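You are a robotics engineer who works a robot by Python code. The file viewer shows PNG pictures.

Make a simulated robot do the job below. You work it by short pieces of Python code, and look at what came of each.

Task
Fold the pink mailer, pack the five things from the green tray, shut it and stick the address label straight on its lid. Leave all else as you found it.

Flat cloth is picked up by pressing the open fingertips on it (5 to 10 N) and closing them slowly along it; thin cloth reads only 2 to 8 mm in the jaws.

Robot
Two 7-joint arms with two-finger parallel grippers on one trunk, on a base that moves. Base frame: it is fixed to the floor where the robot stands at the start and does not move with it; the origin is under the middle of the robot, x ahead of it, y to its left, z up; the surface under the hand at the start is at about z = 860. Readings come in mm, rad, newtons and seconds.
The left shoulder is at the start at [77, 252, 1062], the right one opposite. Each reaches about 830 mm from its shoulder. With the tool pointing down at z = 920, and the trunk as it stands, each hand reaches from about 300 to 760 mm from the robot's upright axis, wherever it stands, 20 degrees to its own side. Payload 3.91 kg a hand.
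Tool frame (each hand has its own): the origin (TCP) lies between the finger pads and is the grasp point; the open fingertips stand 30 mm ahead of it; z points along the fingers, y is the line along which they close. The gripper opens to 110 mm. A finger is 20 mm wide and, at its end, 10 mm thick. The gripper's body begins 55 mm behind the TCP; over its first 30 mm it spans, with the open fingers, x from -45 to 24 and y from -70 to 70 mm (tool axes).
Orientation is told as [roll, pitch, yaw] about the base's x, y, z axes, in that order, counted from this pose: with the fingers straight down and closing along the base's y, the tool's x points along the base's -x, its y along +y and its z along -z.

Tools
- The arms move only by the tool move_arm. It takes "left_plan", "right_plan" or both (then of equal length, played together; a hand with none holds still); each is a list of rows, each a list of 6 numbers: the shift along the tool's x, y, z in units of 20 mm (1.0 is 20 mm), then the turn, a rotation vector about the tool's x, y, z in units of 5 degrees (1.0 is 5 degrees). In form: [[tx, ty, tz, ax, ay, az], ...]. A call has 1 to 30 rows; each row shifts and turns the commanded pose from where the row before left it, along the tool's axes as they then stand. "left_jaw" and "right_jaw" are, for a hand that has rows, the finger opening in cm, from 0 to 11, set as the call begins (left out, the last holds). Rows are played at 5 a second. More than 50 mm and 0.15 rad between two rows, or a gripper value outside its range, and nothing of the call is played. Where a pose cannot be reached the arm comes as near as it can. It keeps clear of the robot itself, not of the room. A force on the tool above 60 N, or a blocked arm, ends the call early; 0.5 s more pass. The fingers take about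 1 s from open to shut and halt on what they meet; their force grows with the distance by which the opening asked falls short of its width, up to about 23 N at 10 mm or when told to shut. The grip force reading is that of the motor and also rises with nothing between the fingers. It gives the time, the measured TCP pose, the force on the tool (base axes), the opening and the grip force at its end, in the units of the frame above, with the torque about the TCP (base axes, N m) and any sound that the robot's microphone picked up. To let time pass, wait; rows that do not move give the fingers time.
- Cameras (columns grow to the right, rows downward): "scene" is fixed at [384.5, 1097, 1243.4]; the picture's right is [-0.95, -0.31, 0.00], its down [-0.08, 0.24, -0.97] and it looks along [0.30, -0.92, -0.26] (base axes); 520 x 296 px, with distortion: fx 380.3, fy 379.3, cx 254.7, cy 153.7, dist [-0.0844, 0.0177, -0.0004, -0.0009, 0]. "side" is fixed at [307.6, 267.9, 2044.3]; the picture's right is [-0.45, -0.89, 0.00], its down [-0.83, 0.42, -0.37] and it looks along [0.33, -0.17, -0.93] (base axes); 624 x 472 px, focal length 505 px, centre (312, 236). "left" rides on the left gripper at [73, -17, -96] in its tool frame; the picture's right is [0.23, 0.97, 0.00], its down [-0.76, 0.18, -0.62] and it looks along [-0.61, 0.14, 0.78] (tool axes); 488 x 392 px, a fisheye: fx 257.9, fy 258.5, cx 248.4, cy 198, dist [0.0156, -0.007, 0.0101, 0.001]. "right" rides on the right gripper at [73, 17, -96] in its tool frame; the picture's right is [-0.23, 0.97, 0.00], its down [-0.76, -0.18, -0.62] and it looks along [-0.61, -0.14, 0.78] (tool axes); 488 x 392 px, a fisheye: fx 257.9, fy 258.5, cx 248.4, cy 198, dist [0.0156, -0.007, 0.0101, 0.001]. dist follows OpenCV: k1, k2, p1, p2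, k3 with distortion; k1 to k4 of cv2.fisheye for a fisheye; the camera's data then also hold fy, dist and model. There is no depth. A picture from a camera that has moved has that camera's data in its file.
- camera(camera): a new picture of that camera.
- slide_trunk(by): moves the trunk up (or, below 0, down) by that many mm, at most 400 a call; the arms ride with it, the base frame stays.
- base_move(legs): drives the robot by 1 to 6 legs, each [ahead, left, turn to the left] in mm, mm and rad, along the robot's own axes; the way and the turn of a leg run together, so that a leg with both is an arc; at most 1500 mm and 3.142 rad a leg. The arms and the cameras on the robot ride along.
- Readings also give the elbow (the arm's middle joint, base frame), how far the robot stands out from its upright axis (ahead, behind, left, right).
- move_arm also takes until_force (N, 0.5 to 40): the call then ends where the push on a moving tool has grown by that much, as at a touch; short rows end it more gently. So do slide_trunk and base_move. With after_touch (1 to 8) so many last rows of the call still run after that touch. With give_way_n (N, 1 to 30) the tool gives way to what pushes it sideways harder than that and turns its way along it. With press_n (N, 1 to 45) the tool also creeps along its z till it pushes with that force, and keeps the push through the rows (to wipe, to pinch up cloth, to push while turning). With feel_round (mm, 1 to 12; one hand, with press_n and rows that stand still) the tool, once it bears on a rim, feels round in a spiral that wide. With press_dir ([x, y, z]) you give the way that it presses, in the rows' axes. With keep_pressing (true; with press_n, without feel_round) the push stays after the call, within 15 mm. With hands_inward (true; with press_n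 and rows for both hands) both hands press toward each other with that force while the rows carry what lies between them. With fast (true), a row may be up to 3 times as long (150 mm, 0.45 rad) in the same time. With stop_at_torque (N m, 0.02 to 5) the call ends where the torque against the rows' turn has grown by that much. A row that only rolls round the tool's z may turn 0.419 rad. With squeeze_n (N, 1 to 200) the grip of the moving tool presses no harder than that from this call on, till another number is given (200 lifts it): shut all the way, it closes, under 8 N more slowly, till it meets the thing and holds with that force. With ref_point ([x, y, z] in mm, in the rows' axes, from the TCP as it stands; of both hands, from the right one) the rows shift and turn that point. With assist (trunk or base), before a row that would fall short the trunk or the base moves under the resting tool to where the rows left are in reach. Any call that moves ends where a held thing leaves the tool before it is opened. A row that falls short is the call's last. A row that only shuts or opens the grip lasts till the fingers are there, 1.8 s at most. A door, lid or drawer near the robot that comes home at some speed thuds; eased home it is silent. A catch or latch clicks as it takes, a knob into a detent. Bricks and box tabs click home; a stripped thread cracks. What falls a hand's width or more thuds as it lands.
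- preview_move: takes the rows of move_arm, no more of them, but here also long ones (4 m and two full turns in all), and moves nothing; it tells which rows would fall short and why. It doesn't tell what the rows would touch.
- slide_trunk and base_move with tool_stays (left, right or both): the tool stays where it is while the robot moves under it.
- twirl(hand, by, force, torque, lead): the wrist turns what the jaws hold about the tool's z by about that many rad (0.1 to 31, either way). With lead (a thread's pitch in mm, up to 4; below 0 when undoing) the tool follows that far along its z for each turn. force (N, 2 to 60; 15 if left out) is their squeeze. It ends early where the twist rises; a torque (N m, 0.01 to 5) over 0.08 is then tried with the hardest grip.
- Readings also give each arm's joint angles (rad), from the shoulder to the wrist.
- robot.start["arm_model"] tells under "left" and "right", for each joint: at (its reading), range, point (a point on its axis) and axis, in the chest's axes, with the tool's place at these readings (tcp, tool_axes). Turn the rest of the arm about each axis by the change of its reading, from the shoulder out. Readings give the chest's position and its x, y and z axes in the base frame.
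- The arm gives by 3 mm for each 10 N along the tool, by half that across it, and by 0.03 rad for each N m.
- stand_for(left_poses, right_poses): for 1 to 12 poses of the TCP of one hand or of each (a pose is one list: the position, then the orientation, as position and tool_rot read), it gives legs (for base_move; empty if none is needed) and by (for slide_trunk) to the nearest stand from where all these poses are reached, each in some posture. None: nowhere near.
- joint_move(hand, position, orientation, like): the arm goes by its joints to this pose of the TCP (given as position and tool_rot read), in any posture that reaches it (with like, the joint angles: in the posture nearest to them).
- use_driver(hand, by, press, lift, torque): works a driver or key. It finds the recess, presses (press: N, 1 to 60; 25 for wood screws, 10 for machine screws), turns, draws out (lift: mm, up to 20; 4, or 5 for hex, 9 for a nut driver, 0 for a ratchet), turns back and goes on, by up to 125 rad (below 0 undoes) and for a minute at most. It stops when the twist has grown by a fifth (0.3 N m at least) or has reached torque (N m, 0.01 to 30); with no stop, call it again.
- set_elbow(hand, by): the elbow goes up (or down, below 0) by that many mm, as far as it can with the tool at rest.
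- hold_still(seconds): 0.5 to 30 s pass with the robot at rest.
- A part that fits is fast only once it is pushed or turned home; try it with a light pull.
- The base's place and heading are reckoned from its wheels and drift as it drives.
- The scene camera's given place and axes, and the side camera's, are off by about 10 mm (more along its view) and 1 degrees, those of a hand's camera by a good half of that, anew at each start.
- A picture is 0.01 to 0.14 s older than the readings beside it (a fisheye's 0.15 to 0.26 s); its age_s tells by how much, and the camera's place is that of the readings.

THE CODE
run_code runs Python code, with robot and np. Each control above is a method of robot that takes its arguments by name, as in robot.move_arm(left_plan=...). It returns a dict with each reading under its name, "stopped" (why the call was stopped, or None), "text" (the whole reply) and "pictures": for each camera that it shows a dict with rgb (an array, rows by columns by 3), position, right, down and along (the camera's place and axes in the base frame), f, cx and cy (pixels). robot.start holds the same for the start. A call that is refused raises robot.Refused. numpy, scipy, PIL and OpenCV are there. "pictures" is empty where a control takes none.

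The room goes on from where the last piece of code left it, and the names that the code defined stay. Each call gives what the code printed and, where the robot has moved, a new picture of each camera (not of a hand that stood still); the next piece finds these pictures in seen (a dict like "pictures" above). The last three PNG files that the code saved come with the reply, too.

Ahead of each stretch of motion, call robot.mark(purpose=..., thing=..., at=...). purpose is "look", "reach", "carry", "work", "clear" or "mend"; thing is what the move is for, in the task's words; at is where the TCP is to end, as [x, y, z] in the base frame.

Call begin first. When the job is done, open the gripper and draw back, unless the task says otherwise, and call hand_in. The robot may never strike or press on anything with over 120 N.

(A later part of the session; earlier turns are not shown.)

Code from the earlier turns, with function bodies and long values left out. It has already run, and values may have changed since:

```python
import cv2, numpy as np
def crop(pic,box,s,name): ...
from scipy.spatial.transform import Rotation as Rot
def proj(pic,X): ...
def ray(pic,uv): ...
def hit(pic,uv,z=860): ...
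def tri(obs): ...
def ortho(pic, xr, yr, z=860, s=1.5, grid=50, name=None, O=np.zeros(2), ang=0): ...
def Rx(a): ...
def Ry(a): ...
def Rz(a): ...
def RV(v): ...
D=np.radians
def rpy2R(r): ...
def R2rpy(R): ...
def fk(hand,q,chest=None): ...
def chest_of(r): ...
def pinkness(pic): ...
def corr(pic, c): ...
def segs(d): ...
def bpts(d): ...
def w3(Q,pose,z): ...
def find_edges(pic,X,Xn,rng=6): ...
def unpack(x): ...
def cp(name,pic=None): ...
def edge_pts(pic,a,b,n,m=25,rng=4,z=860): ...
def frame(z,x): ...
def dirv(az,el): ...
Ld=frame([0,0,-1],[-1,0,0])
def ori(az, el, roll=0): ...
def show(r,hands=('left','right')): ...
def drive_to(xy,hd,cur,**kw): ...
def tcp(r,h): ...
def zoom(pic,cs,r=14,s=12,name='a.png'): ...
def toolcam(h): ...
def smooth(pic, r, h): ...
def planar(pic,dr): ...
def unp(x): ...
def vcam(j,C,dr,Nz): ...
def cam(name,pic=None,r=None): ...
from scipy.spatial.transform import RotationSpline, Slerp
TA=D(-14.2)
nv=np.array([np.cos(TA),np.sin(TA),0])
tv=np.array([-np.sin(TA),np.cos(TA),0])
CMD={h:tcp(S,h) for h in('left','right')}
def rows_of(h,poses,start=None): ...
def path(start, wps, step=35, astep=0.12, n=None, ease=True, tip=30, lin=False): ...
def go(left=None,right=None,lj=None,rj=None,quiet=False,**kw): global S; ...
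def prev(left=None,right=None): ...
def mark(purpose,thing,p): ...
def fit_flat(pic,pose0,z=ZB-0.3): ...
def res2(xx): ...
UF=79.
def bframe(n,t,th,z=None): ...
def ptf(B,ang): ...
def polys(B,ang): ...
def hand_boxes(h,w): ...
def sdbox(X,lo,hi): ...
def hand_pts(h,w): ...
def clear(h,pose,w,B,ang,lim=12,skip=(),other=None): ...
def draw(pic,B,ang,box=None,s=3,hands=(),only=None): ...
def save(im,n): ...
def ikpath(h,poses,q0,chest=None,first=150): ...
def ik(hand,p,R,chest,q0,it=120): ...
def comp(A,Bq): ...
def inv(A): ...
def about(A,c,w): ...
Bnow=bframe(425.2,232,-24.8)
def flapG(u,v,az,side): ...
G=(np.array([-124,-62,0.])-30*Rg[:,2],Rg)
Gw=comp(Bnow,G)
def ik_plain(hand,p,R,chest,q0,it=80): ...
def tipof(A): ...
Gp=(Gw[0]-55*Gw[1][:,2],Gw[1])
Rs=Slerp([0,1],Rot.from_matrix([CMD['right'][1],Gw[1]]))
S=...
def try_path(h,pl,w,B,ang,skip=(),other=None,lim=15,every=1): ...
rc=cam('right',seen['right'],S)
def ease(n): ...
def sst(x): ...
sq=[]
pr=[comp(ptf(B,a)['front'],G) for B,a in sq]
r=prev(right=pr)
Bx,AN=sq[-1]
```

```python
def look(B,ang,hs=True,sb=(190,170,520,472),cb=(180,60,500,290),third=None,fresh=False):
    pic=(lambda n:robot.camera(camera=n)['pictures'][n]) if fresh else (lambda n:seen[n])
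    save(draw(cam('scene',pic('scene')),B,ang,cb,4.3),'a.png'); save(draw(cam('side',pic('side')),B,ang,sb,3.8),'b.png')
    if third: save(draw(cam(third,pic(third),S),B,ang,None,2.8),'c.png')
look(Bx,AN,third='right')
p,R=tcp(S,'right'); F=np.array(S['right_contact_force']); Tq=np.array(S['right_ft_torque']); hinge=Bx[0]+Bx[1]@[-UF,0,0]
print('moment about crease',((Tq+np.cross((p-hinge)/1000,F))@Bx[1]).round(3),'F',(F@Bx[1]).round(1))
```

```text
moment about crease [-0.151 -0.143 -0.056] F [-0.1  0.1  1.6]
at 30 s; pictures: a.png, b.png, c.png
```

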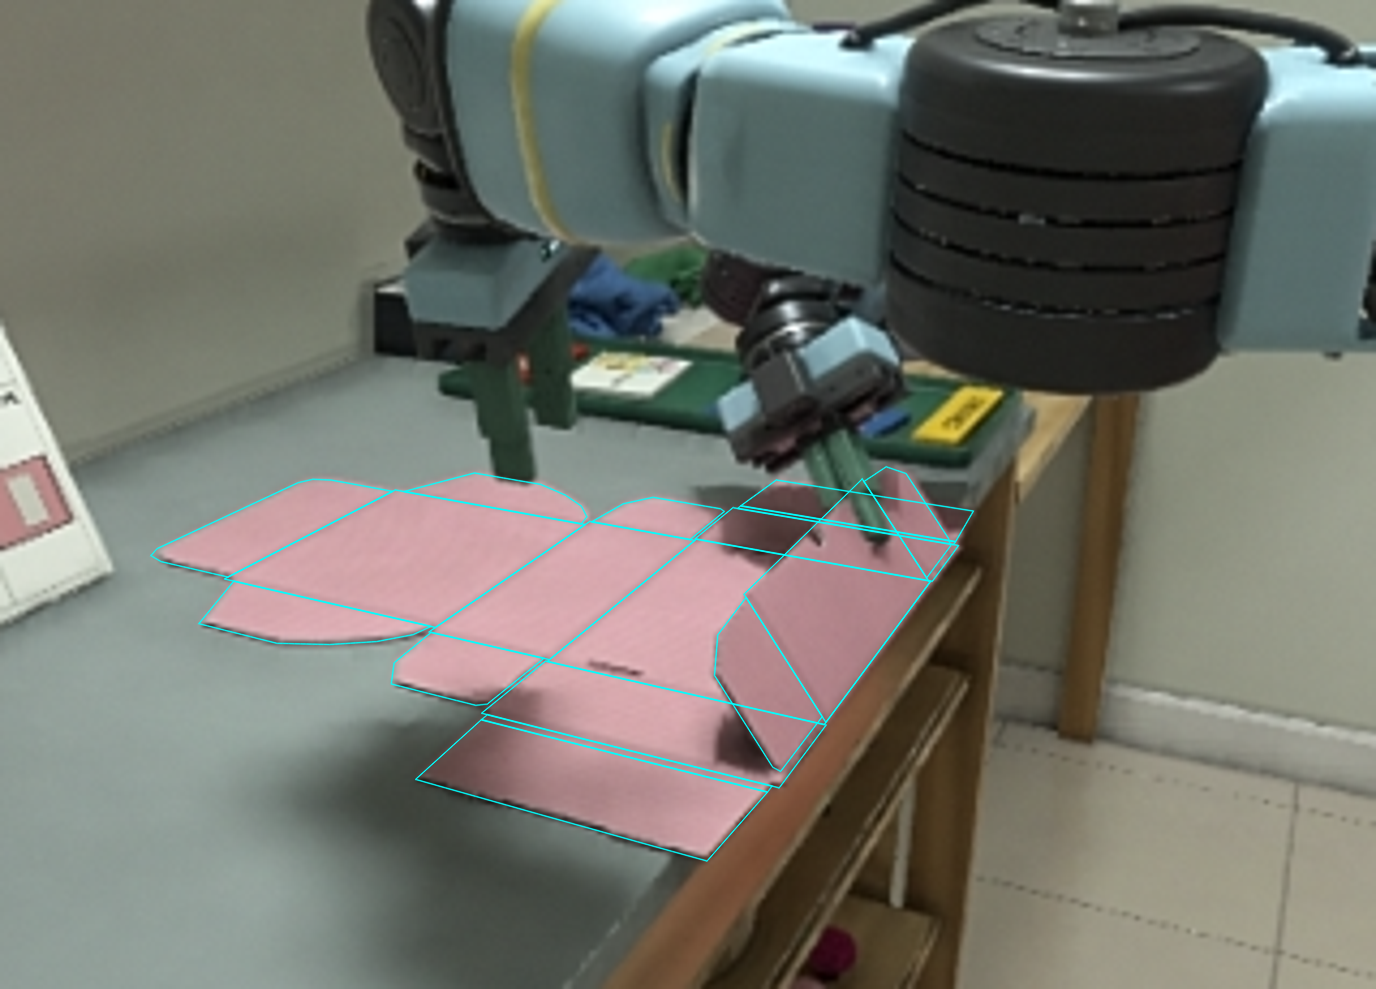

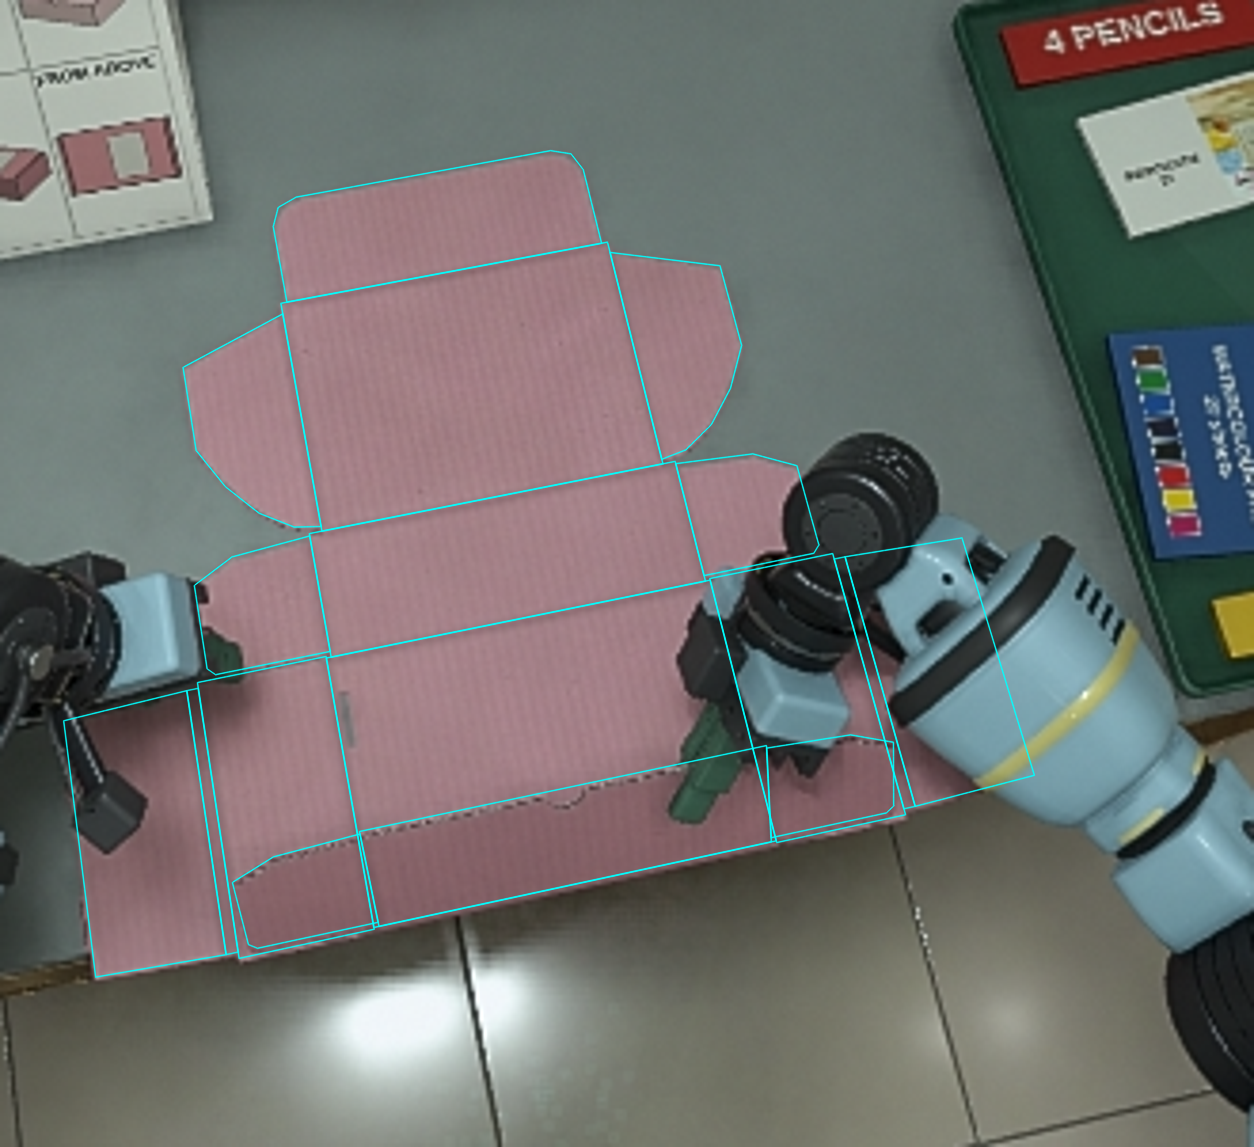

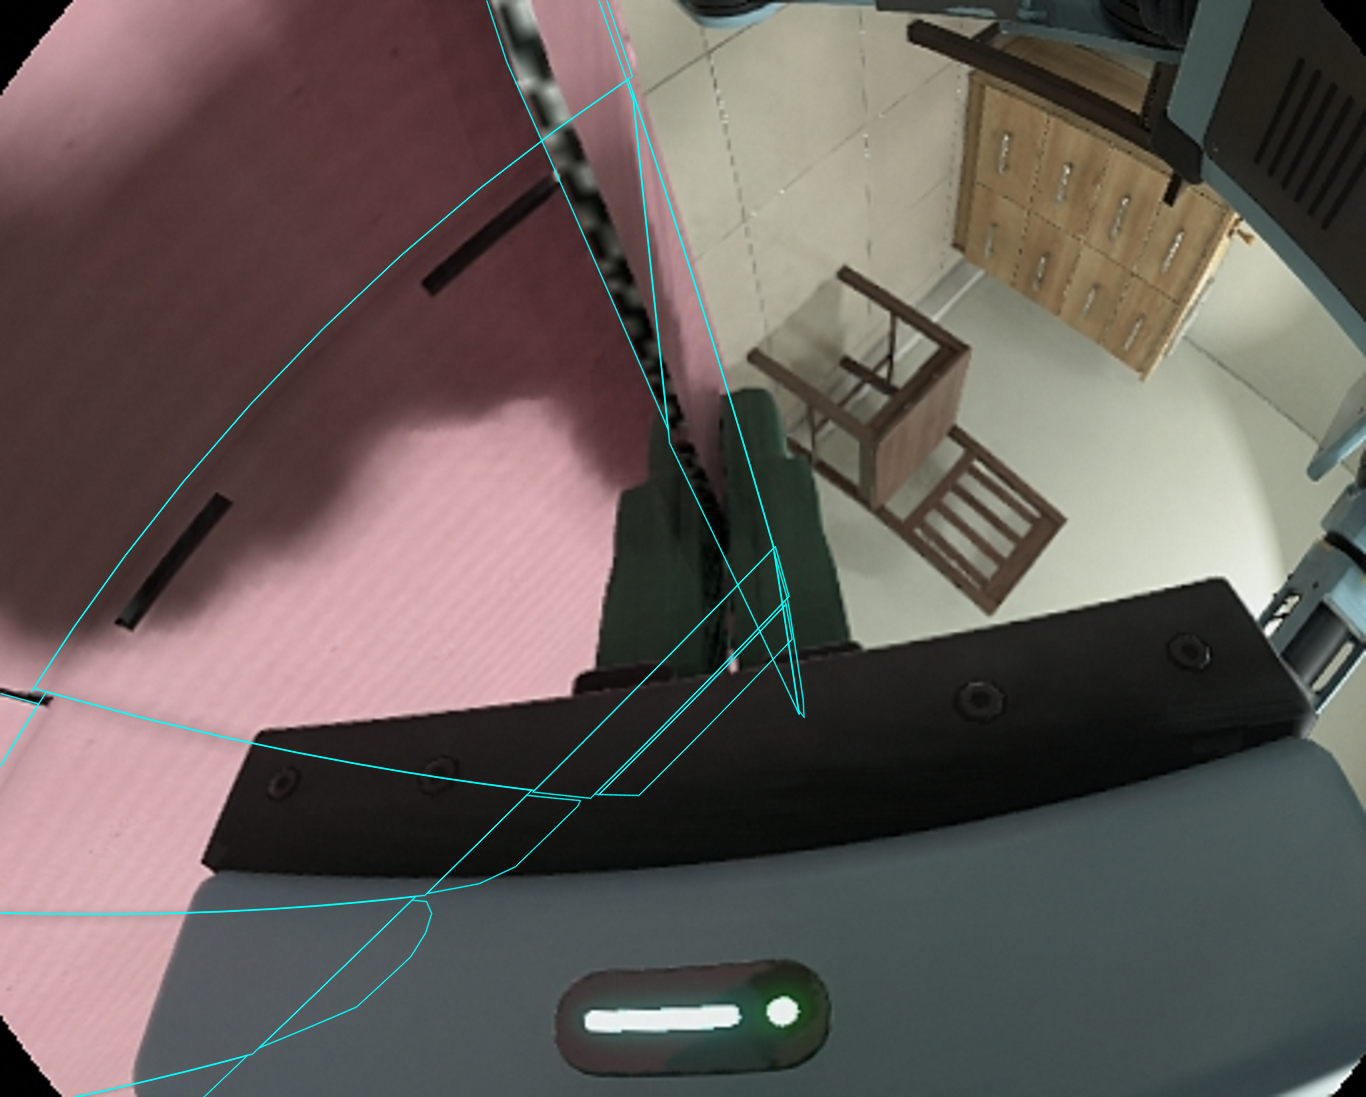

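```python
def earG(u,v,psi,side):
    R=frame(dirv(-90-psi,0),dirv(-90-psi+90*side,0)); return (np.array([u,v,0.])-30*R[:,2],R)
Rq=S['right_joint angles']
for th,n0 in((55,318),(62,328)):
  B2=bframe(n0,250,th); print('turn',th,n0)
  o=ikpath('right',[comp(ptf(B,a)['front'],G) for B,a in((Bx,AN),(bframe(345,250,th/2),{'front':105}),(B2,{'front':90}),(B2,{'front':62}))],Rq,first=25)
  print(' right',[(a[0].round(1).tolist(),round(a[1]),round(float(a[2]),2)) for a in o])
  for side in(1,-1):
   for (u,v,psi) in((130,158,25),(130,158,35)):
    GE=earG(u,v,psi,side); st=[{'front':90 if a<100 else 62,'back':a} for a in(0,20,45,70,95,125)]
    pz=[comp(ptf(B2,a)['ebL'],GE) for a in st]
    o=max((ikpath('left',pz,[1.2,0.8,-1.0,1.8,-0.6,1.2,q7],first=60) for q7 in(-2,1.5)),key=lambda o:min(a[2]-a[1] for a in o))
    print(' ',side,(u,v,psi),[(round(a[1]),round(float(a[2]),2)) for a in o],o[0][0].round(1),o[-1][0].round(1),o[0][3].round(0))
    print('      ',[clear('left',p_,2.6,B2,a,skip=(('ebL','f'),),lim=15)[:2] for p_,a in zip(pz,st)])
  print(clear('right',comp(ptf(B2,st[-1])['front'],G),2.6,B2,st[-1],skip=(('front','f'),),lim=40))
```

```text
turn 55 318
 right [([1.5, 0.3, -1.2, 1.0, 1.9, -1.7, -0.7], 0, 0.31), ([1.7, 0.4, -1.4, 1.2, 1.9, -1.6, -1.2], 0, 0.39), ([1.7, 0.4, -1.5, 1.2, 1.9, -1.6, -1.7], 0, 0.4), ([1.5, 0.7, -1.3, 1.6, 1.9, -1.3, -2.0], 0, 0.75)]
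  1 (130, 158, 25) [(0, 0.75), (0, 0.58), (0, 0.37), (0, 0.17), (0, 0.04), (0, 0.03)] [ 0.3  0.8 -0.3  1.8 -0.6  0.7 -0.3] [ 1.2  0.9 -1.8  2.5 -0.6 -1.3 -2.2] [ 54. 741. 942.]
       [[], [], [], [], [], [(-1, 'inL', 'body')]]
  1 (130, 158, 35) [(0, 0.87), (0, 0.67), (0, 0.41), (0, 0.17), (0, 0.01), (2, 0.0)] [ 0.9  1.1 -1.2  1.6  0.1  0.8 -0.8] [ 1.4  0.8 -1.9  2.5 -0.3 -1.5 -2.2] [ 158.  768. 1031.]
       [[(-7, 'table', 'cam'), (15, 'dustL', 'cam')], [(15, 'dustL', 'cam')], [(15, 'dustL', 'cam')], [(15, 'dustL', 'cam')], [(15, 'dustL', 'cam')], [(11, 'inL', 'body'), (15, 'dustL', 'cam')]]
  -1 (130, 158, 25) [(0, 0.75), (0, 0.58), (0, 0.37), (0, 0.17), (0, 0.04), (0, 0.03)] [ 0.8  1.1 -1.2  1.8  0.4  0.6  2.1] [ 0.7  0.9 -1.2  2.5 -0.5 -1.1  0.6] [ 143.  779. 1034.]
       [[], [], [], [], [], [(11, 'inL', 'cam'), (13, 'inL', 'body')]]
  -1 (130, 158, 35) [(0, 0.76), (0, 0.67), (0, 0.41), (0, 0.17), (0, 0.01), (2, 0.0)] [ 1.   1.1 -1.4  1.6  0.2  0.8  2.2] [ 1.3  0.8 -1.8  2.5 -0.3 -1.5  0.9] [ 170.  767. 1044.]
       [[], [], [], [], [], []]
[(21, 'efR', 'F+'), (21, 'efR', 'F-'), (28, 'front', 'body'), (30, 'efR', 'body'), (31, 'table', 'f+'), (33, 'efR', 'f+')]
turn 62 328
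 right [([1.5, 0.3, -1.2, 1.0, 1.9, -1.7, -0.7], 0, 0.31), ([1.7, 0.4, -1.4, 1.2, 1.9, -1.6, -1.3], 0, 0.36), ([1.8, 0.3, -1.5, 1.0, 1.9, -1.7, -1.9], 0, 0.32), ([1.5, 0.6, -1.3, 1.4, 1.9, -1.4, -2.2], 0, 0.63)]
  1 (130, 158, 25) [(0, 0.63), (0, 0.46), (0, 0.26), (0, 0.09), (1, 0.0), (0, 0.04)] [ 0.1  0.7 -0.3  1.9 -0.7  0.5 -0.3] [ 1.1  0.8 -1.7  2.5 -0.6 -1.5 -2.3] [ 16. 736. 932.]
       [[], [], [], [], [], [(-1, 'inL', 'body')]]
  1 (130, 158, 35) [(0, 0.74), (0, 0.54), (0, 0.29), (0, 0.08), (16, 0.0), (0, 0.02)] [ 0.7  1.1 -1.1  1.8  0.2  0.6 -1. ] [ 1.3  0.7 -1.8  2.5 -0.3 -1.7 -2.3] [ 136.  779. 1028.]
       [[(15, 'dustL', 'cam')], [(15, 'dustL', 'cam')], [(15, 'dustL', 'cam')], [(15, 'dustL', 'cam')], [(15, 'dustL', 'cam')], [(11, 'inL', 'body'), (15, 'dustL', 'cam')]]
  -1 (130, 158, 25) [(0, 0.63), (0, 0.46), (0, 0.26), (0, 0.09), (1, 0.0), (0, 0.04)] [ 0.6  1.1 -1.   1.9  0.5  0.5  1.8] [ 0.4  0.7 -1.   2.5 -0.6 -1.2  0.4] [ 110.  785. 1017.]
       [[], [], [], [], [], [(11, 'inL', 'cam'), (13, 'inL', 'body')]]
  -1 (130, 158, 35) [(0, 0.74), (0, 0.54), (0, 0.29), (0, 0.08), (16, 0.0), (0, 0.02)] [ 0.8  1.1 -1.2  1.8  0.3  0.6  2.1] [ 1.1  0.7 -1.6  2.5 -0.4 -1.7  0.7] [ 144.  779. 1036.]
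       [[], [], [], [], [], []]
[(21, 'efR', 'F+'), (21, 'efR', 'F-'), (28, 'front', 'body'), (30, 'efR', 'body'), (31, 'table', 'f+'), (33, 'efR', 'f+')]
at 30 s; pictures: none, as the robot has not moved
```

```python
B2=bframe(318,250,55)
sq1=[(bframe(372+(318-372)*sst(s_*1.25),250,55*s_),{'front':128-38*sst(s_*1.2)}) for s_ in ease(16)]
pr1=[comp(ptf(B,a)['front'],G) for B,a in sq1]
def back_seq(n=26,amax=125):
    o=[]
    for s_ in ease(n):
        a=amax*s_; k=sst((a-45)/(amax-45)); o.append((bframe(318+(345-318)*k,250,55-30*k),{'front':90-25*sst((a-70)/(amax-70)),'back':a}))
    return o
sq2=back_seq()
for side,psi in((-1,33),(1,27)):
    GE=earG(131,158,psi,side); Ew=comp(ptf(B2,{})['ebL'],GE); Ep=(Ew[0]-62*Ew[1][:,2],Ew[1])
    Rm=Slerp([0,1],Rot.from_matrix([CMD['left'][1],Ew[1]]))
    pl1=path(CMD['left'],[(270*nv+560*tv+[0,0,985],Rm(0.6).as_matrix()),(tipof(Ep)[0]-15*Ep[1][:,2]+[0,0,30],Ep[1]),tipof(Ep)],step=38)
    pl2=[comp(ptf(B,a)['ebL'],GE) for B,a in sq2]
    print('side',side,len(pl1))
    o=ikpath('left',pl1+[Ew]+pl2,S['left_joint angles'],first=25)
    for i in list(range(0,len(o),4))+[len(o)-1]: print('  ',i,o[i][0].round(1),round(o[i][1]),round(o[i][2],2),(o[i][3]@Rz(TA)).round(0))
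    prev(left=pl1[1::2]+[Ep,Ew]+pl2[1::2],right=pr1[1::2]+[pr1[-1]]*(len(pl1[1::2])+2-len(pr1[1::2]))+[comp(ptf(B,a)['front'],G) for B,a in sq2][1::2])
    print([clear('left',p_,2.6,B,a,skip=(('ebL','f'),),lim=13)[:1] for p_,(B,a) in zip(pl2,sq2)])
```

```text
side -1 15
   0 [ 1.9  0.6 -1.4  1.3 -1.3  1.5 -2.5] 0 0.48 [ 149.  683. 1180.]
   4 [ 1.5  1.2 -1.1  1.7 -1.1  1.2 -2.6] 0 0.36 [  10.  802. 1136.]
   8 [ 0.4  1.2 -0.1  1.8 -0.9  1.1 -2.9] 0 0.09 [ -98.  813. 1064.]
   12 [ 0.3  0.4  0.3  1.7 -1.2  1.5 -3. ] 0 0.0 [-142.  634.  879.]
   16 [ 0.3  0.2  0.2  1.7 -1.4  1.4 -3. ] 3 0.0 [-120.  585.  863.]
   20 [ 0.3  0.4  0.1  1.9 -1.5  1.3 -3. ] 7 0.0 [-129.  623.  875.]
   24 [ 0.3  0.7 -0.1  2.1 -1.6  0.8 -3. ] 6 0.0 [-130.  726.  937.]
   28 [ 0.8  1.2 -0.9  2.2 -1.9  0.4 -2.8] 0 0.22 [ -57.  807. 1068.]
   32 [ 1.6  1.2 -1.7  2.2 -2.2  0.3 -2.7] 0 0.25 [1.00e+00 8.05e+02 1.13e+03]
   36 [ 1.8  1.1 -1.9  2.1 -2.5  0.2 -2.7] 0 0.25 [  33.  792. 1152.]
   40 [ 1.4  1.1 -1.6  2.1 -2.8  0.3 -2.9] 0 0.04 [  14.  792. 1101.]
   41 [ 1.3  1.1 -1.5  2.1 -2.9  0.3 -2.9] 0 0.01 [  10.  791. 1093.]
left hand would fall short: row 9, 10, 11, 12, 13, 14, 15, 16, 17, 18, 19, 20, 21, 22 (row 9: joint 7 at its end (1 is at the shoulder); short by 40.0 mm and 0.0 rad; another posture of the arm reaches the last pose; with assist the robot looks for a place from which the rows are in reach)
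[[], [], [], [], [], [], [], [], [], [], [], [], [], [], [], [], [], [], [], [], [], [], [], [], [], []]
side 1 28
   0 [ 1.9  0.6 -1.4  1.3 -1.4  1.5 -2.5] 0 0.46 [ 155.  674. 1185.]
   4 [ 1.9  1.  -1.4  1.8 -1.6  1.3 -2.7] 0 0.34 [  82.  760. 1181.]
   8 [ 1.8  1.3 -1.4  2.1 -1.8  1.  -2.9] 0 0.11 [ -10.  814. 1174.]
   12 [ 1.7  1.5 -1.5  2.3 -2.1  0.6 -3. ] 9 0.0 [ -96.  836. 1179.]
   16 [ 1.5  1.7 -1.6  2.3 -2.9  0.1 -2.9] 0 0.0 [-135.  838. 1185.]
   20 [ 2.6  1.8 -2.6  2.2 -2.9 -0.3 -3. ] 128 0.0 [-170.  831. 1128.]
   24 [ 1.3  1.4 -1.8  1.9 -2.5 -0.8 -3. ] 73 0.0 [ -73.  829. 1135.]
   28 [ 0.5  0.9 -0.7  1.5 -2.9 -0.9 -3. ] 147 0.0 [-75. 757. 977.]
   32 [ 0.6  1.  -0.8  1.6 -2.9 -0.8 -3. ] 164 0.0 [ -70.  777. 1004.]
   36 [ 0.7  1.2 -0.9  1.9 -2.9 -0.5 -3. ] 166 0.0 [ -66.  801. 1049.]
   40 [ 1.7  1.3 -2.   2.4 -2.9  0.5 -3. ] 175 0.0 [ -13.  813. 1141.]
   44 [ 2.3  0.8 -2.6  2.5 -2.9  0.9 -3. ] 153 0.0 [  96.  740. 1247.]
   48 [ 2.4  0.5 -2.6  2.4 -2.9  1.  -3. ] 157 0.0 [ 143.  656. 1299.]
   52 [ 2.6 -0.4 -2.6  2.5 -2.9  1.5 -3. ] 283 0.0 [ 125.  360. 1342.]
   54 [ 2.6 -0.4 -2.6  2.5 -2.9  1.6 -3. ] 284 0.0 [ 125.  360. 1342.]
left hand would fall short: row 7, 8, 9, 10, 11, 12, 13, 14, 15, 16, 17, 18, 19, 20, 21, 22, 23, 24, 25, 26, 27, 28, 29 (row 7: joint 3, 7 at its end (1 is at the shoulder); short by 17.0 mm and 0.157 rad; another posture of the arm reaches the last pose; with assist the robot looks for a place from which the rows are in reach)
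[[(12, 'table', 'cam')], [(11, 'table', 'cam')], [(11, 'table', 'cam')], [], [], [], [], [], [], [], [], [], [], [], [], [], [], [], [], [], [], [], [], [(9, 'inL', 'body')], [(3, 'inL', 'body')], [(1, 'inL', 'body')]]
at 30 s; pictures: scene, side
```

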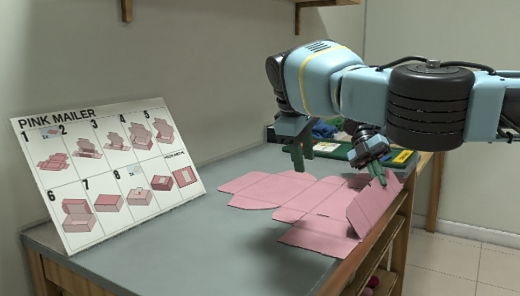

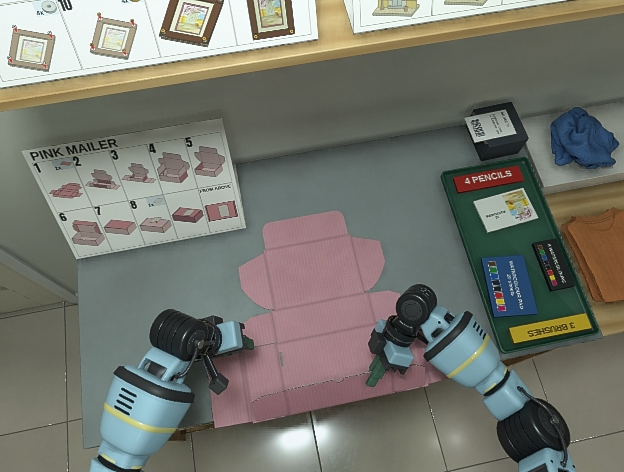

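```python
def hand_boxes(h,w):
    sg=1 if h=='left' else -1
    return {'f+':[(-10,w/2,5),(10,w/2+10,30)],'F+':[(-10,w/2,-55),(10,w/2+15,5)],'f-':[(-10,-w/2-10,5),(10,-w/2,30)],'F-':[(-10,-w/2-15,-55),(10,-w/2,5)],
     'body':[(-30,-70,-108),(24,70,-55)],'blk':[(-45,-32,-108),(-30,32,-60)],'neck':[(-36,-36,-150),(36,36,-108)],'wrist':[(-48,-48,-232),(48,48,-150)],
     'cam':[(58,-sg*17-20,-125),(100,-sg*17+20,-84)],'stalk':[(24,-sg*17-8,-135),(75,-sg*17+12,-110)]}
def tilt(az,ang): return RV(np.cross([0,0,-1.],dirv(az,0))*D(ang))   # fingers lean from straight down toward azimuth az
def hori(yaw,az,ang,th=0): return Rz(TA+D(th))@tilt(az,ang)@Rz(D(yaw))@Ld
def W(n,t,z): return n*nv+t*tv+[0,0,z]
GE=earG(131,158,27,1); Ew=comp(ptf(B2,{})['ebL'],GE); Ep=(Ew[0]-58*Ew[1][:,2],Ew[1])
azf=-90-27+55; print(np.round(hori(azf+270,azf,90)-Ew[1],3).max(),(tipof(Ep)[0]@Rz(TA)).round(0))
yf=azf+270
pl1=path(CMD['left'],[(W(370,480,1005),hori(yf*.35,-80,38)),(W(285,515,975),hori(yf*.7,-68,62)),(tipof(Ep)[0]-8*Ep[1][:,2]+[0,0,38],hori(yf*.93,azf,83)),tipof(Ep)],step=38,astep=0.137); print(len(pl1))
pl2=[comp(ptf(B,a)['ebL'],GE) for B,a in sq2]; pr2=[comp(ptf(B,a)['front'],G) for B,a in sq2]
sq1=[(bframe(372+(318-372)*sst(s_*1.25),250,55*s_),{'front':128-38*sst(s_*1.2)}) for s_ in ease(20)]
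pr1=[comp(ptf(B,a)['front'],G) for B,a in sq1]
o=ikpath('left',pl1+[Ew]+pl2,S['left_joint angles'],first=25)
for i in list(range(0,len(o),4))+[len(o)-1]: print('  ',i,o[i][0].round(1),round(o[i][1]),round(o[i][2],2),(o[i][3]@Rz(TA)).round(0))
a=pl1[2::3]+[Ep,Ew]; b=(pr1+[pr1[-1]]*30)[2::3][:len(a)]
prev(left=a+pl2[1::2],right=b+pr2[1::2])
print([clear('left',p_,30,*(sq1+[sq1[-1]]*30)[i],lim=15)[:1] for i,p_ in enumerate(pl1+[Ew])])
print([clear('left',p_,2.6,B,a,skip=(('ebL','f'),),lim=13)[:1] for p_,(B,a) in zip(pl2,sq2)])
print(np.abs(np.array(rows_of('left',pl1))[:,3:]).max(),max(np.linalg.norm(r[3:]) for r in rows_of('left',pl1))*D(5))
```

```text
0.0 [236. 499. 861.]
31
   0 [ 1.9  0.6 -1.4  1.2 -1.3  1.5 -2.5] 0 0.5 [ 159.  666. 1185.]
   4 [ 1.9  0.7 -1.5  1.3 -1.2  1.4 -2.1] 0 0.62 [ 137.  701. 1180.]
   8 [ 1.8  0.9 -1.4  1.5 -1.2  1.3 -1.6] 0 0.74 [ 100.  742. 1166.]
   12 [ 1.7  1.  -1.3  1.6 -1.1  1.1 -1.2] 0 0.87 [  56.  777. 1149.]
   16 [ 1.5  1.2 -1.2  1.8 -0.9  1.  -0.9] 0 0.74 [-1.000e+00  8.070e+02  1.137e+03]
   20 [ 1.3  1.4 -1.2  1.9 -0.8  0.7 -0.7] 0 0.57 [ -57.  827. 1143.]
   24 [ 0.9  1.4 -1.1  2.  -0.2  0.6 -0.9] 0 0.54 [ -84.  830. 1133.]
   28 [ 0.7  1.3 -1.   1.8  0.2  0.7 -1.1] 0 0.69 [ -86.  817. 1079.]
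   32 [ 0.7  1.1 -1.   1.8  0.2  0.6 -0.9] 0 0.76 [ -61.  787. 1025.]
   36 [ 0.7  1.2 -1.   1.9 -0.   0.4 -1. ] 0 0.59 [ -67.  802. 1051.]
   40 [ 0.9  1.3 -1.1  2.1 -0.2  0.1 -1. ] 0 0.4 [ -63.  813. 1081.]
   44 [ 1.4  1.3 -1.7  2.2 -0.2 -0.1 -1.3] 0 0.3 [ -27.  815. 1124.]
   48 [ 1.8  1.2 -2.   2.1  0.  -0.1 -1.8] 0 0.37 [   8.  805. 1149.]
   52 [ 1.8  1.1 -2.   2.1 -0.2 -0.1 -1.9] 0 0.46 [  31.  793. 1151.]
   56 [ 1.6  1.1 -1.8  2.  -0.6 -0.2 -2. ] 0 0.47 [  27.  791. 1125.]
   57 [ 1.6  1.1 -1.8  2.  -0.6 -0.2 -2. ] 0 0.46 [  25.  791. 1123.]
every row is in reach
[[], [], [], [], [], [], [], [], [], [], [], [], [], [], [], [], [], [], [], [], [], [], [], [], [], [], [], [], [], [], [], [(13, 'table', 'cam')]]
[[(12, 'table', 'cam')], [(11, 'table', 'cam')], [(11, 'table', 'cam')], [], [], [], [], [], [], [], [], [], [], [], [], [], [], [], [], [], [], [], [], [], [], [(11, 'inL', 'body')]]
1.3931255882419349 0.1262324240363718
at 30 s; pictures: scene, side
```

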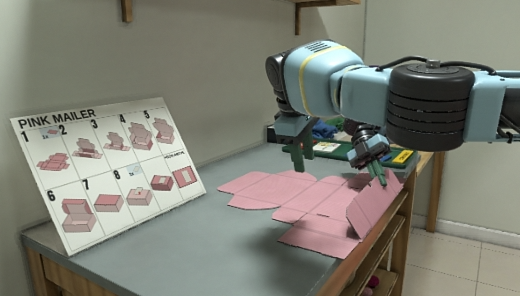

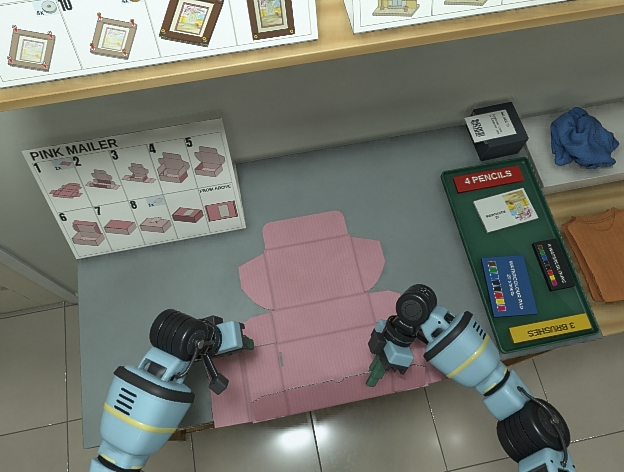

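```python
N2=313; B2=bframe(N2,250,55)
Ew=comp(ptf(B2,{})['ebL'],GE); Ep=(Ew[0]-58*Ew[1][:,2],Ew[1])
pl1=path(CMD['left'],[(W(370,480,1005),hori(yf*.35,-80,38)),(W(283,515,975),hori(yf*.7,-68,62)),(tipof(Ep)[0]-8*Ep[1][:,2]+[0,0,38],hori(yf*.93,azf,83)),tipof(Ep)],step=38,astep=0.137,n=30)
sq1=[(bframe(372+(N2-372)*sst(s_*1.25),250,55*s_),{'front':128-38*sst(s_*1.2)}) for s_ in ease(20)]
pr1=[comp(ptf(B,a)['front'],G) for B,a in sq1]
r=prev(left=pl1,right=pr1); assert 'every row' in r['text']
mark('carry','pink mailer',pr1[-1][0])
go(left=pl1,right=pr1,lj=34); Bx,AN=sq1[-1]
def crease(h,B,c):
    p,R=tcp(S,h); F=np.array(S[h+'_contact_force']); Tq=np.array(S[h+'_ft_torque']); hinge=B[0]+B[1]@np.array(c,float)
    print(h,'moment about crease',((Tq+np.cross((p-hinge)/1000,F))@B[1]).round(3),'F',(F@B[1]).round(1))
crease('right',Bx,(-UF,0,0))
look(Bx,AN,third='left',fresh=True,sb=(150,200,480,472))
```

```text
every row is in reach
left off plan [-0.8 -0.6  0.3] 0.71
right off plan [-0.8  0.7  1.7] 0.11
t 36.2 stopped None
  left [338.8 455.9 861.6] [  89.5   -0.3 -166.6] F [0.4, 0.2, 0.2] T [0.0, 0.01, 0.01] w 33.7 g 0.1 q [ 0.92  1.25 -1.41  1.75  0.44  0.8  -1.13]
  right [354.7  56.5 934. ] [-1.000e-01 -2.990e+01  1.309e+02] F [0.1, -0.2, 3.5] T [-0.01, 0.05, -0.1] w 2.6 g 23.2 q [ 1.49  0.38 -1.05  1.26  1.59 -1.83 -1.68]
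  > left joints allow a turn about the tool's z of: [2.967, -4.363]
  > right joints allow a turn about the tool's z of: [4.712, -1.222]
right moment about crease [-0.225  0.04  -0.104] F [-0.1 -0.2  3.5]
at 36 s; pictures: scene, right, left, side, a.png, b.png, c.png
```

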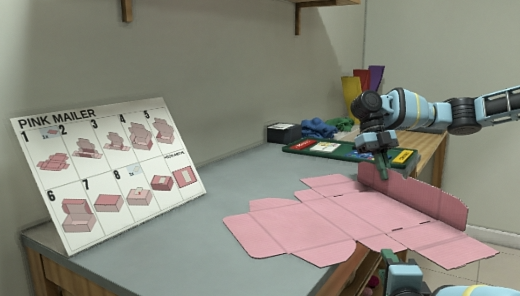

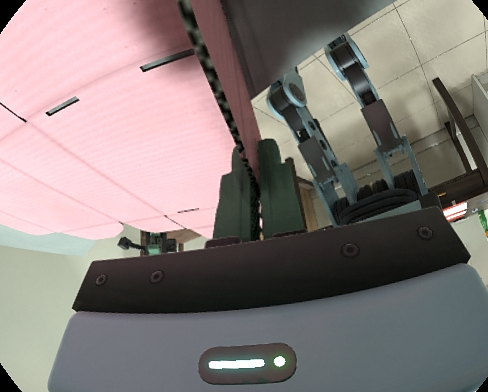

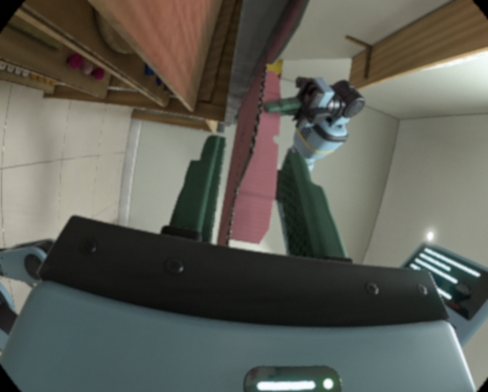

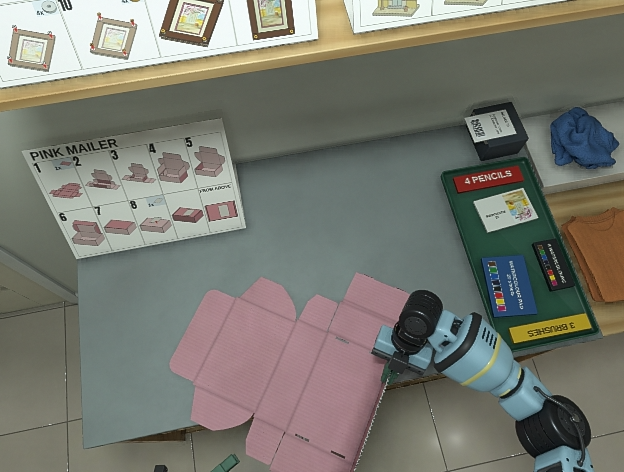

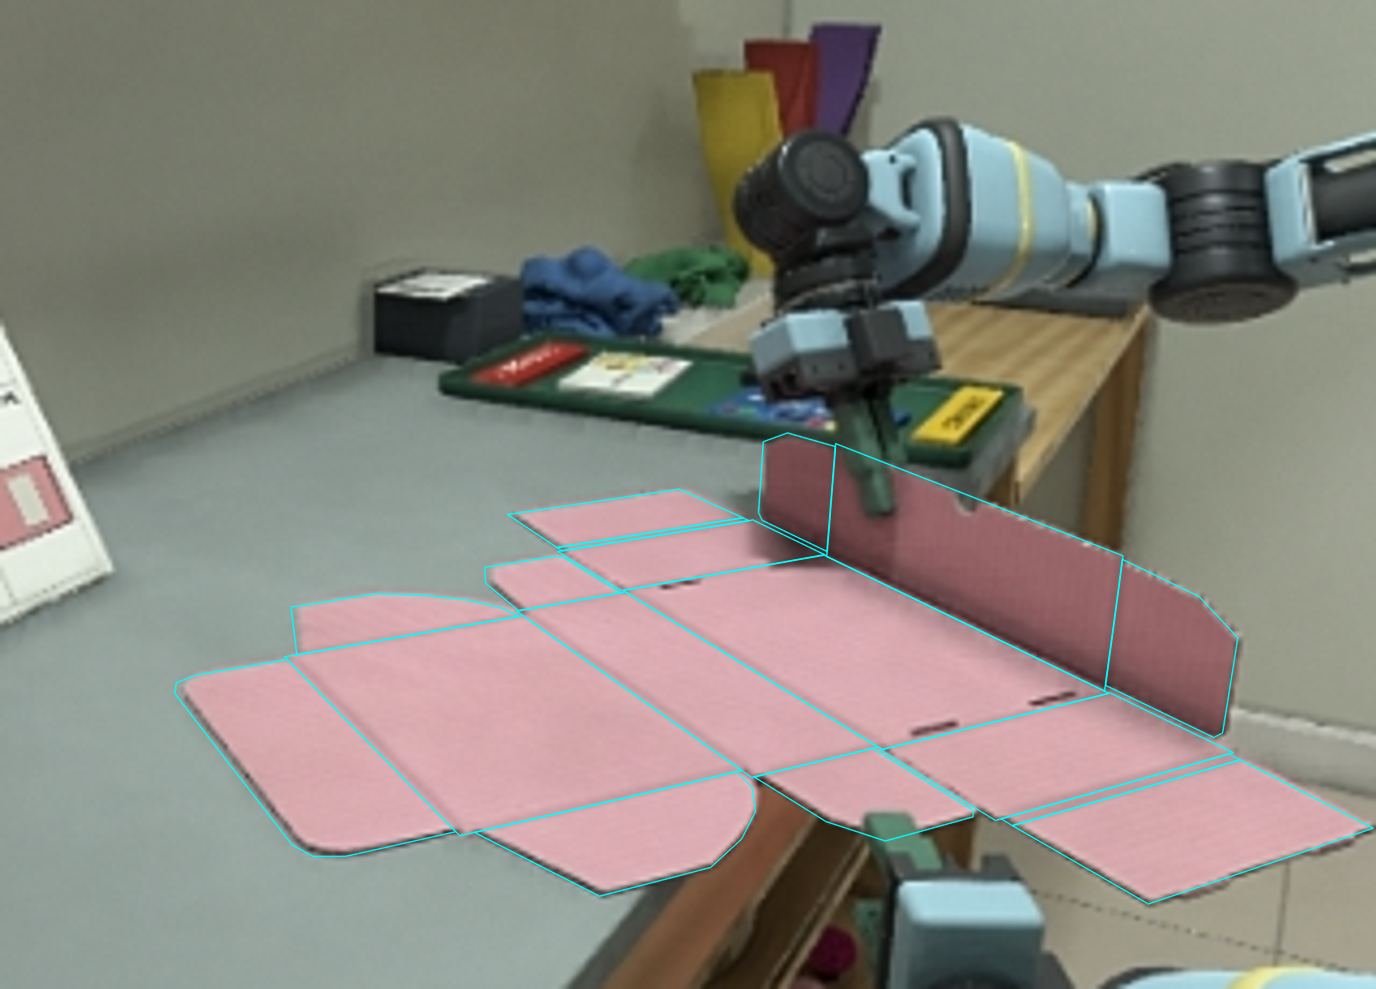

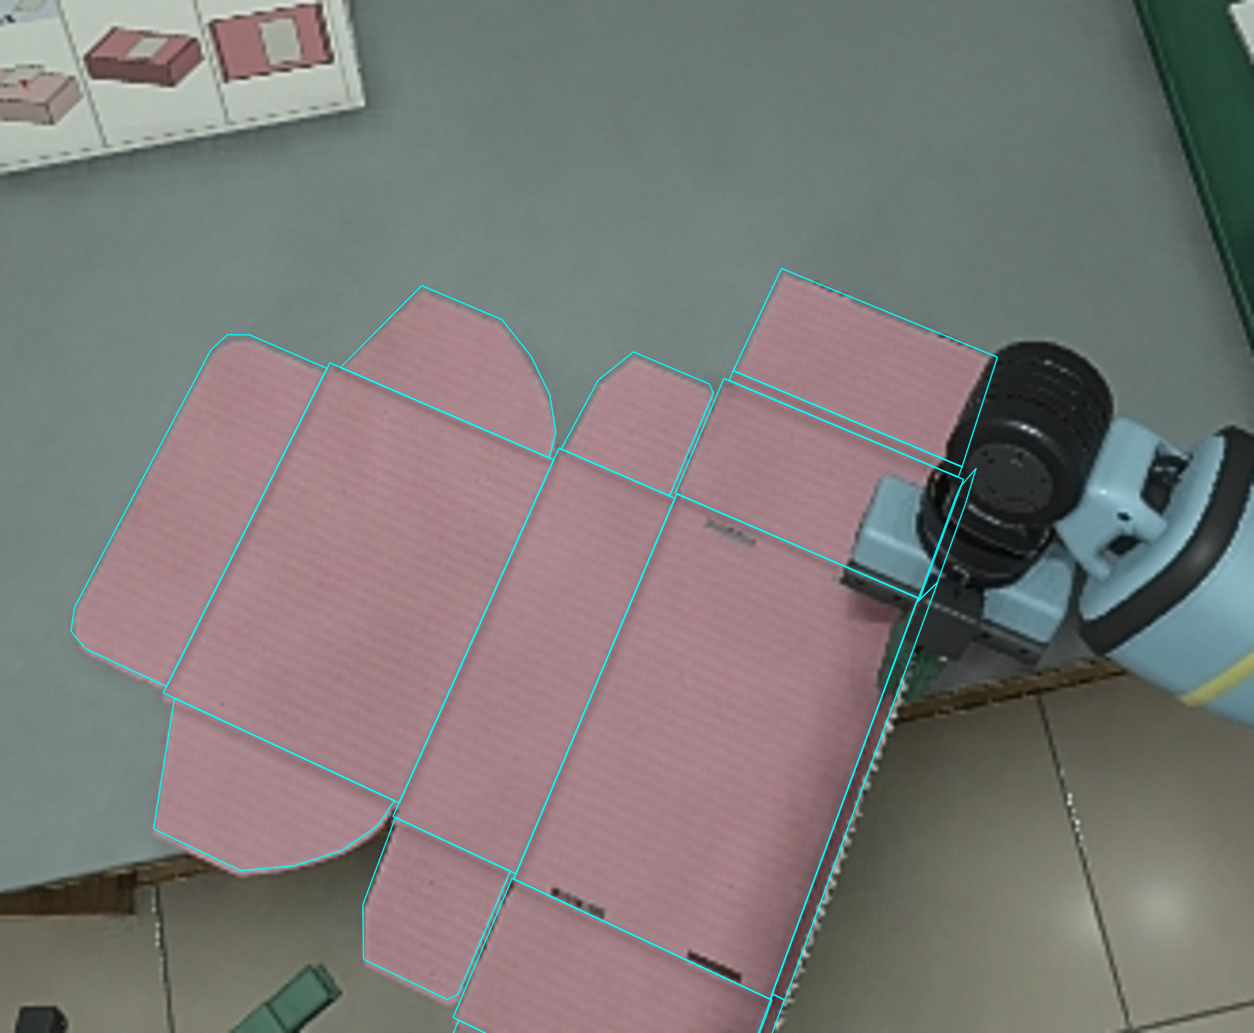

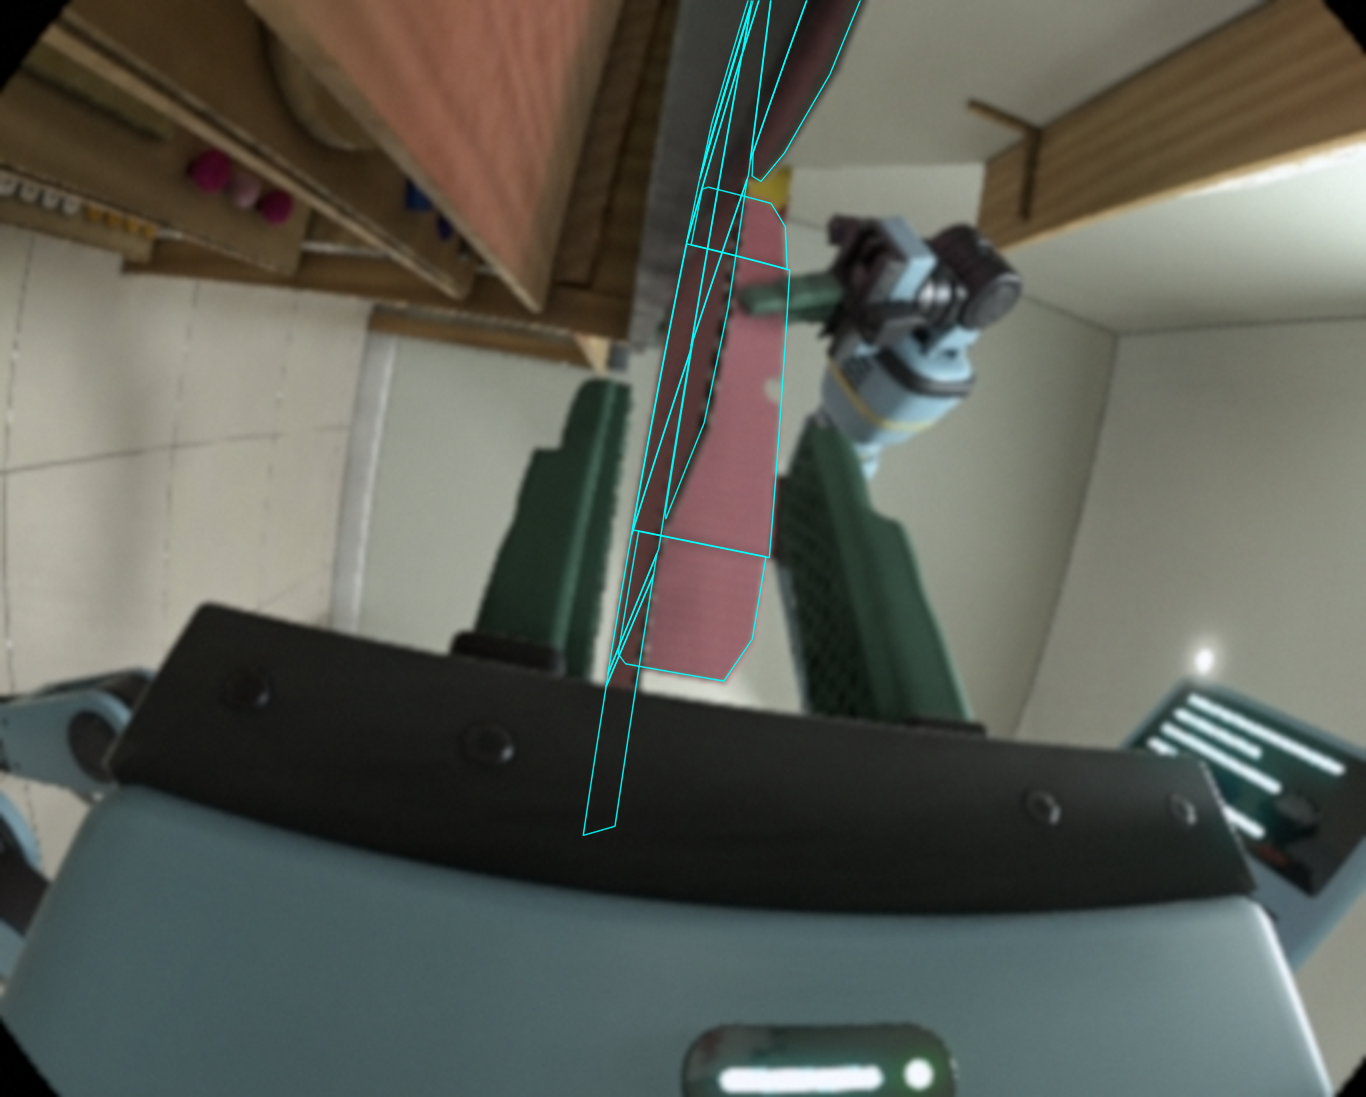

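```python
def back_seq(n=27,amax=123):
    o=[]
    for s_ in ease(n):
        a=amax*s_; k=sst((a-45)/(amax-45)); o.append((bframe(N2+(350-N2)*k,250,55-30*k),{'front':90-18*sst((a-80)/(amax-80)),'back':a}))
    return o
sq2=back_seq(); up=lambda A,dz:(A[0]+[0,0,dz],A[1])
pl2=[up(comp(ptf(B,a)['ebL'],GE),-0.3+1.0*np.sin(D(a['back']))) for B,a in sq2]; pr2=[up(comp(ptf(B,a)['front'],G),0.3) for B,a in sq2]
print(clear('right',pr2[-1],2.6,*sq2[-1],skip=(('front','f'),),lim=40))
mark('reach','pink mailer back wall',Ew[0])
go(left=path(CMD['left'],[tipof(up(Ew,-0.3))],step=22),quiet=True)
go(left=[CMD['left']],lj=0)
r=prev(left=pl2,right=pr2); assert 'every row' in r['text'] and 1.5<S['left_width']<4
mark('work','pink mailer back wall',pl2[-1][0])
go(left=pl2+[pl2[-1]]*2,right=pr2); Bx,AN=sq2[-1]
crease('left',Bx,(UF,0,0)); crease('right',Bx,(-UF,0,0))
look(Bx,AN,third='right',fresh=True,sb=(150,200,480,472),cb=(200,20,520,290))
```

```text
[(17, 'tuck', 'body'), (19, 'lid', 'body'), (21, 'dustR', 'body'), (21, 'efR', 'F+'), (22, 'efR', 'F-'), (27, 'tuck', 'wrist')]
left off plan [-1.6 -1.   0.4] 0.32
t 38.4 stopped None
  left [351.7 399.3 861.4] [  89.9    0.  -166.5] F [-0.2, 1.0, 3.3] T [-0.24, -0.14, 0.06] w 2.3 g 23.3 q [ 0.95  1.13 -1.38  1.75  0.44  0.67 -1.14]
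  > left joints allow a turn about the tool's z of: [2.967, -4.538]
every row is in reach
left off plan [-1.1 -0.9 -1.6] 0.58
right off plan [-2.   0.1  0.5] 0.32
t 44.3 stopped None
  left [407.2 345.5 915.3] [-54.3  48.2  54.7] F [-0.4, 0.1, 5.5] T [0.18, 0.05, 0.31] w 2.4 g 22.9 q [ 1.52  1.12 -1.72  2.03 -0.21 -0.13 -2.36]
  right [314.   62.5 929.6] [-20.4 -28.2 111. ] F [-2.8, -2.8, 4.6] T [-0.16, 0.12, 0.04] w 2.6 g 23.0 q [ 1.21  0.69 -0.91  1.87  1.41 -1.34 -1.16]
  > left joints allow a turn about the tool's z of: [1.92, -6.283]
  > right joints allow a turn about the tool's z of: [4.363, -1.745]
left moment about crease [1.191 0.199 0.373] F [-0.4  0.2  5.5]
right moment about crease [-0.333  0.033 -0.156] F [-3.3 -2.2  4.6]
at 44 s; pictures: scene, right, left, side, a.png, b.png, c.png
```

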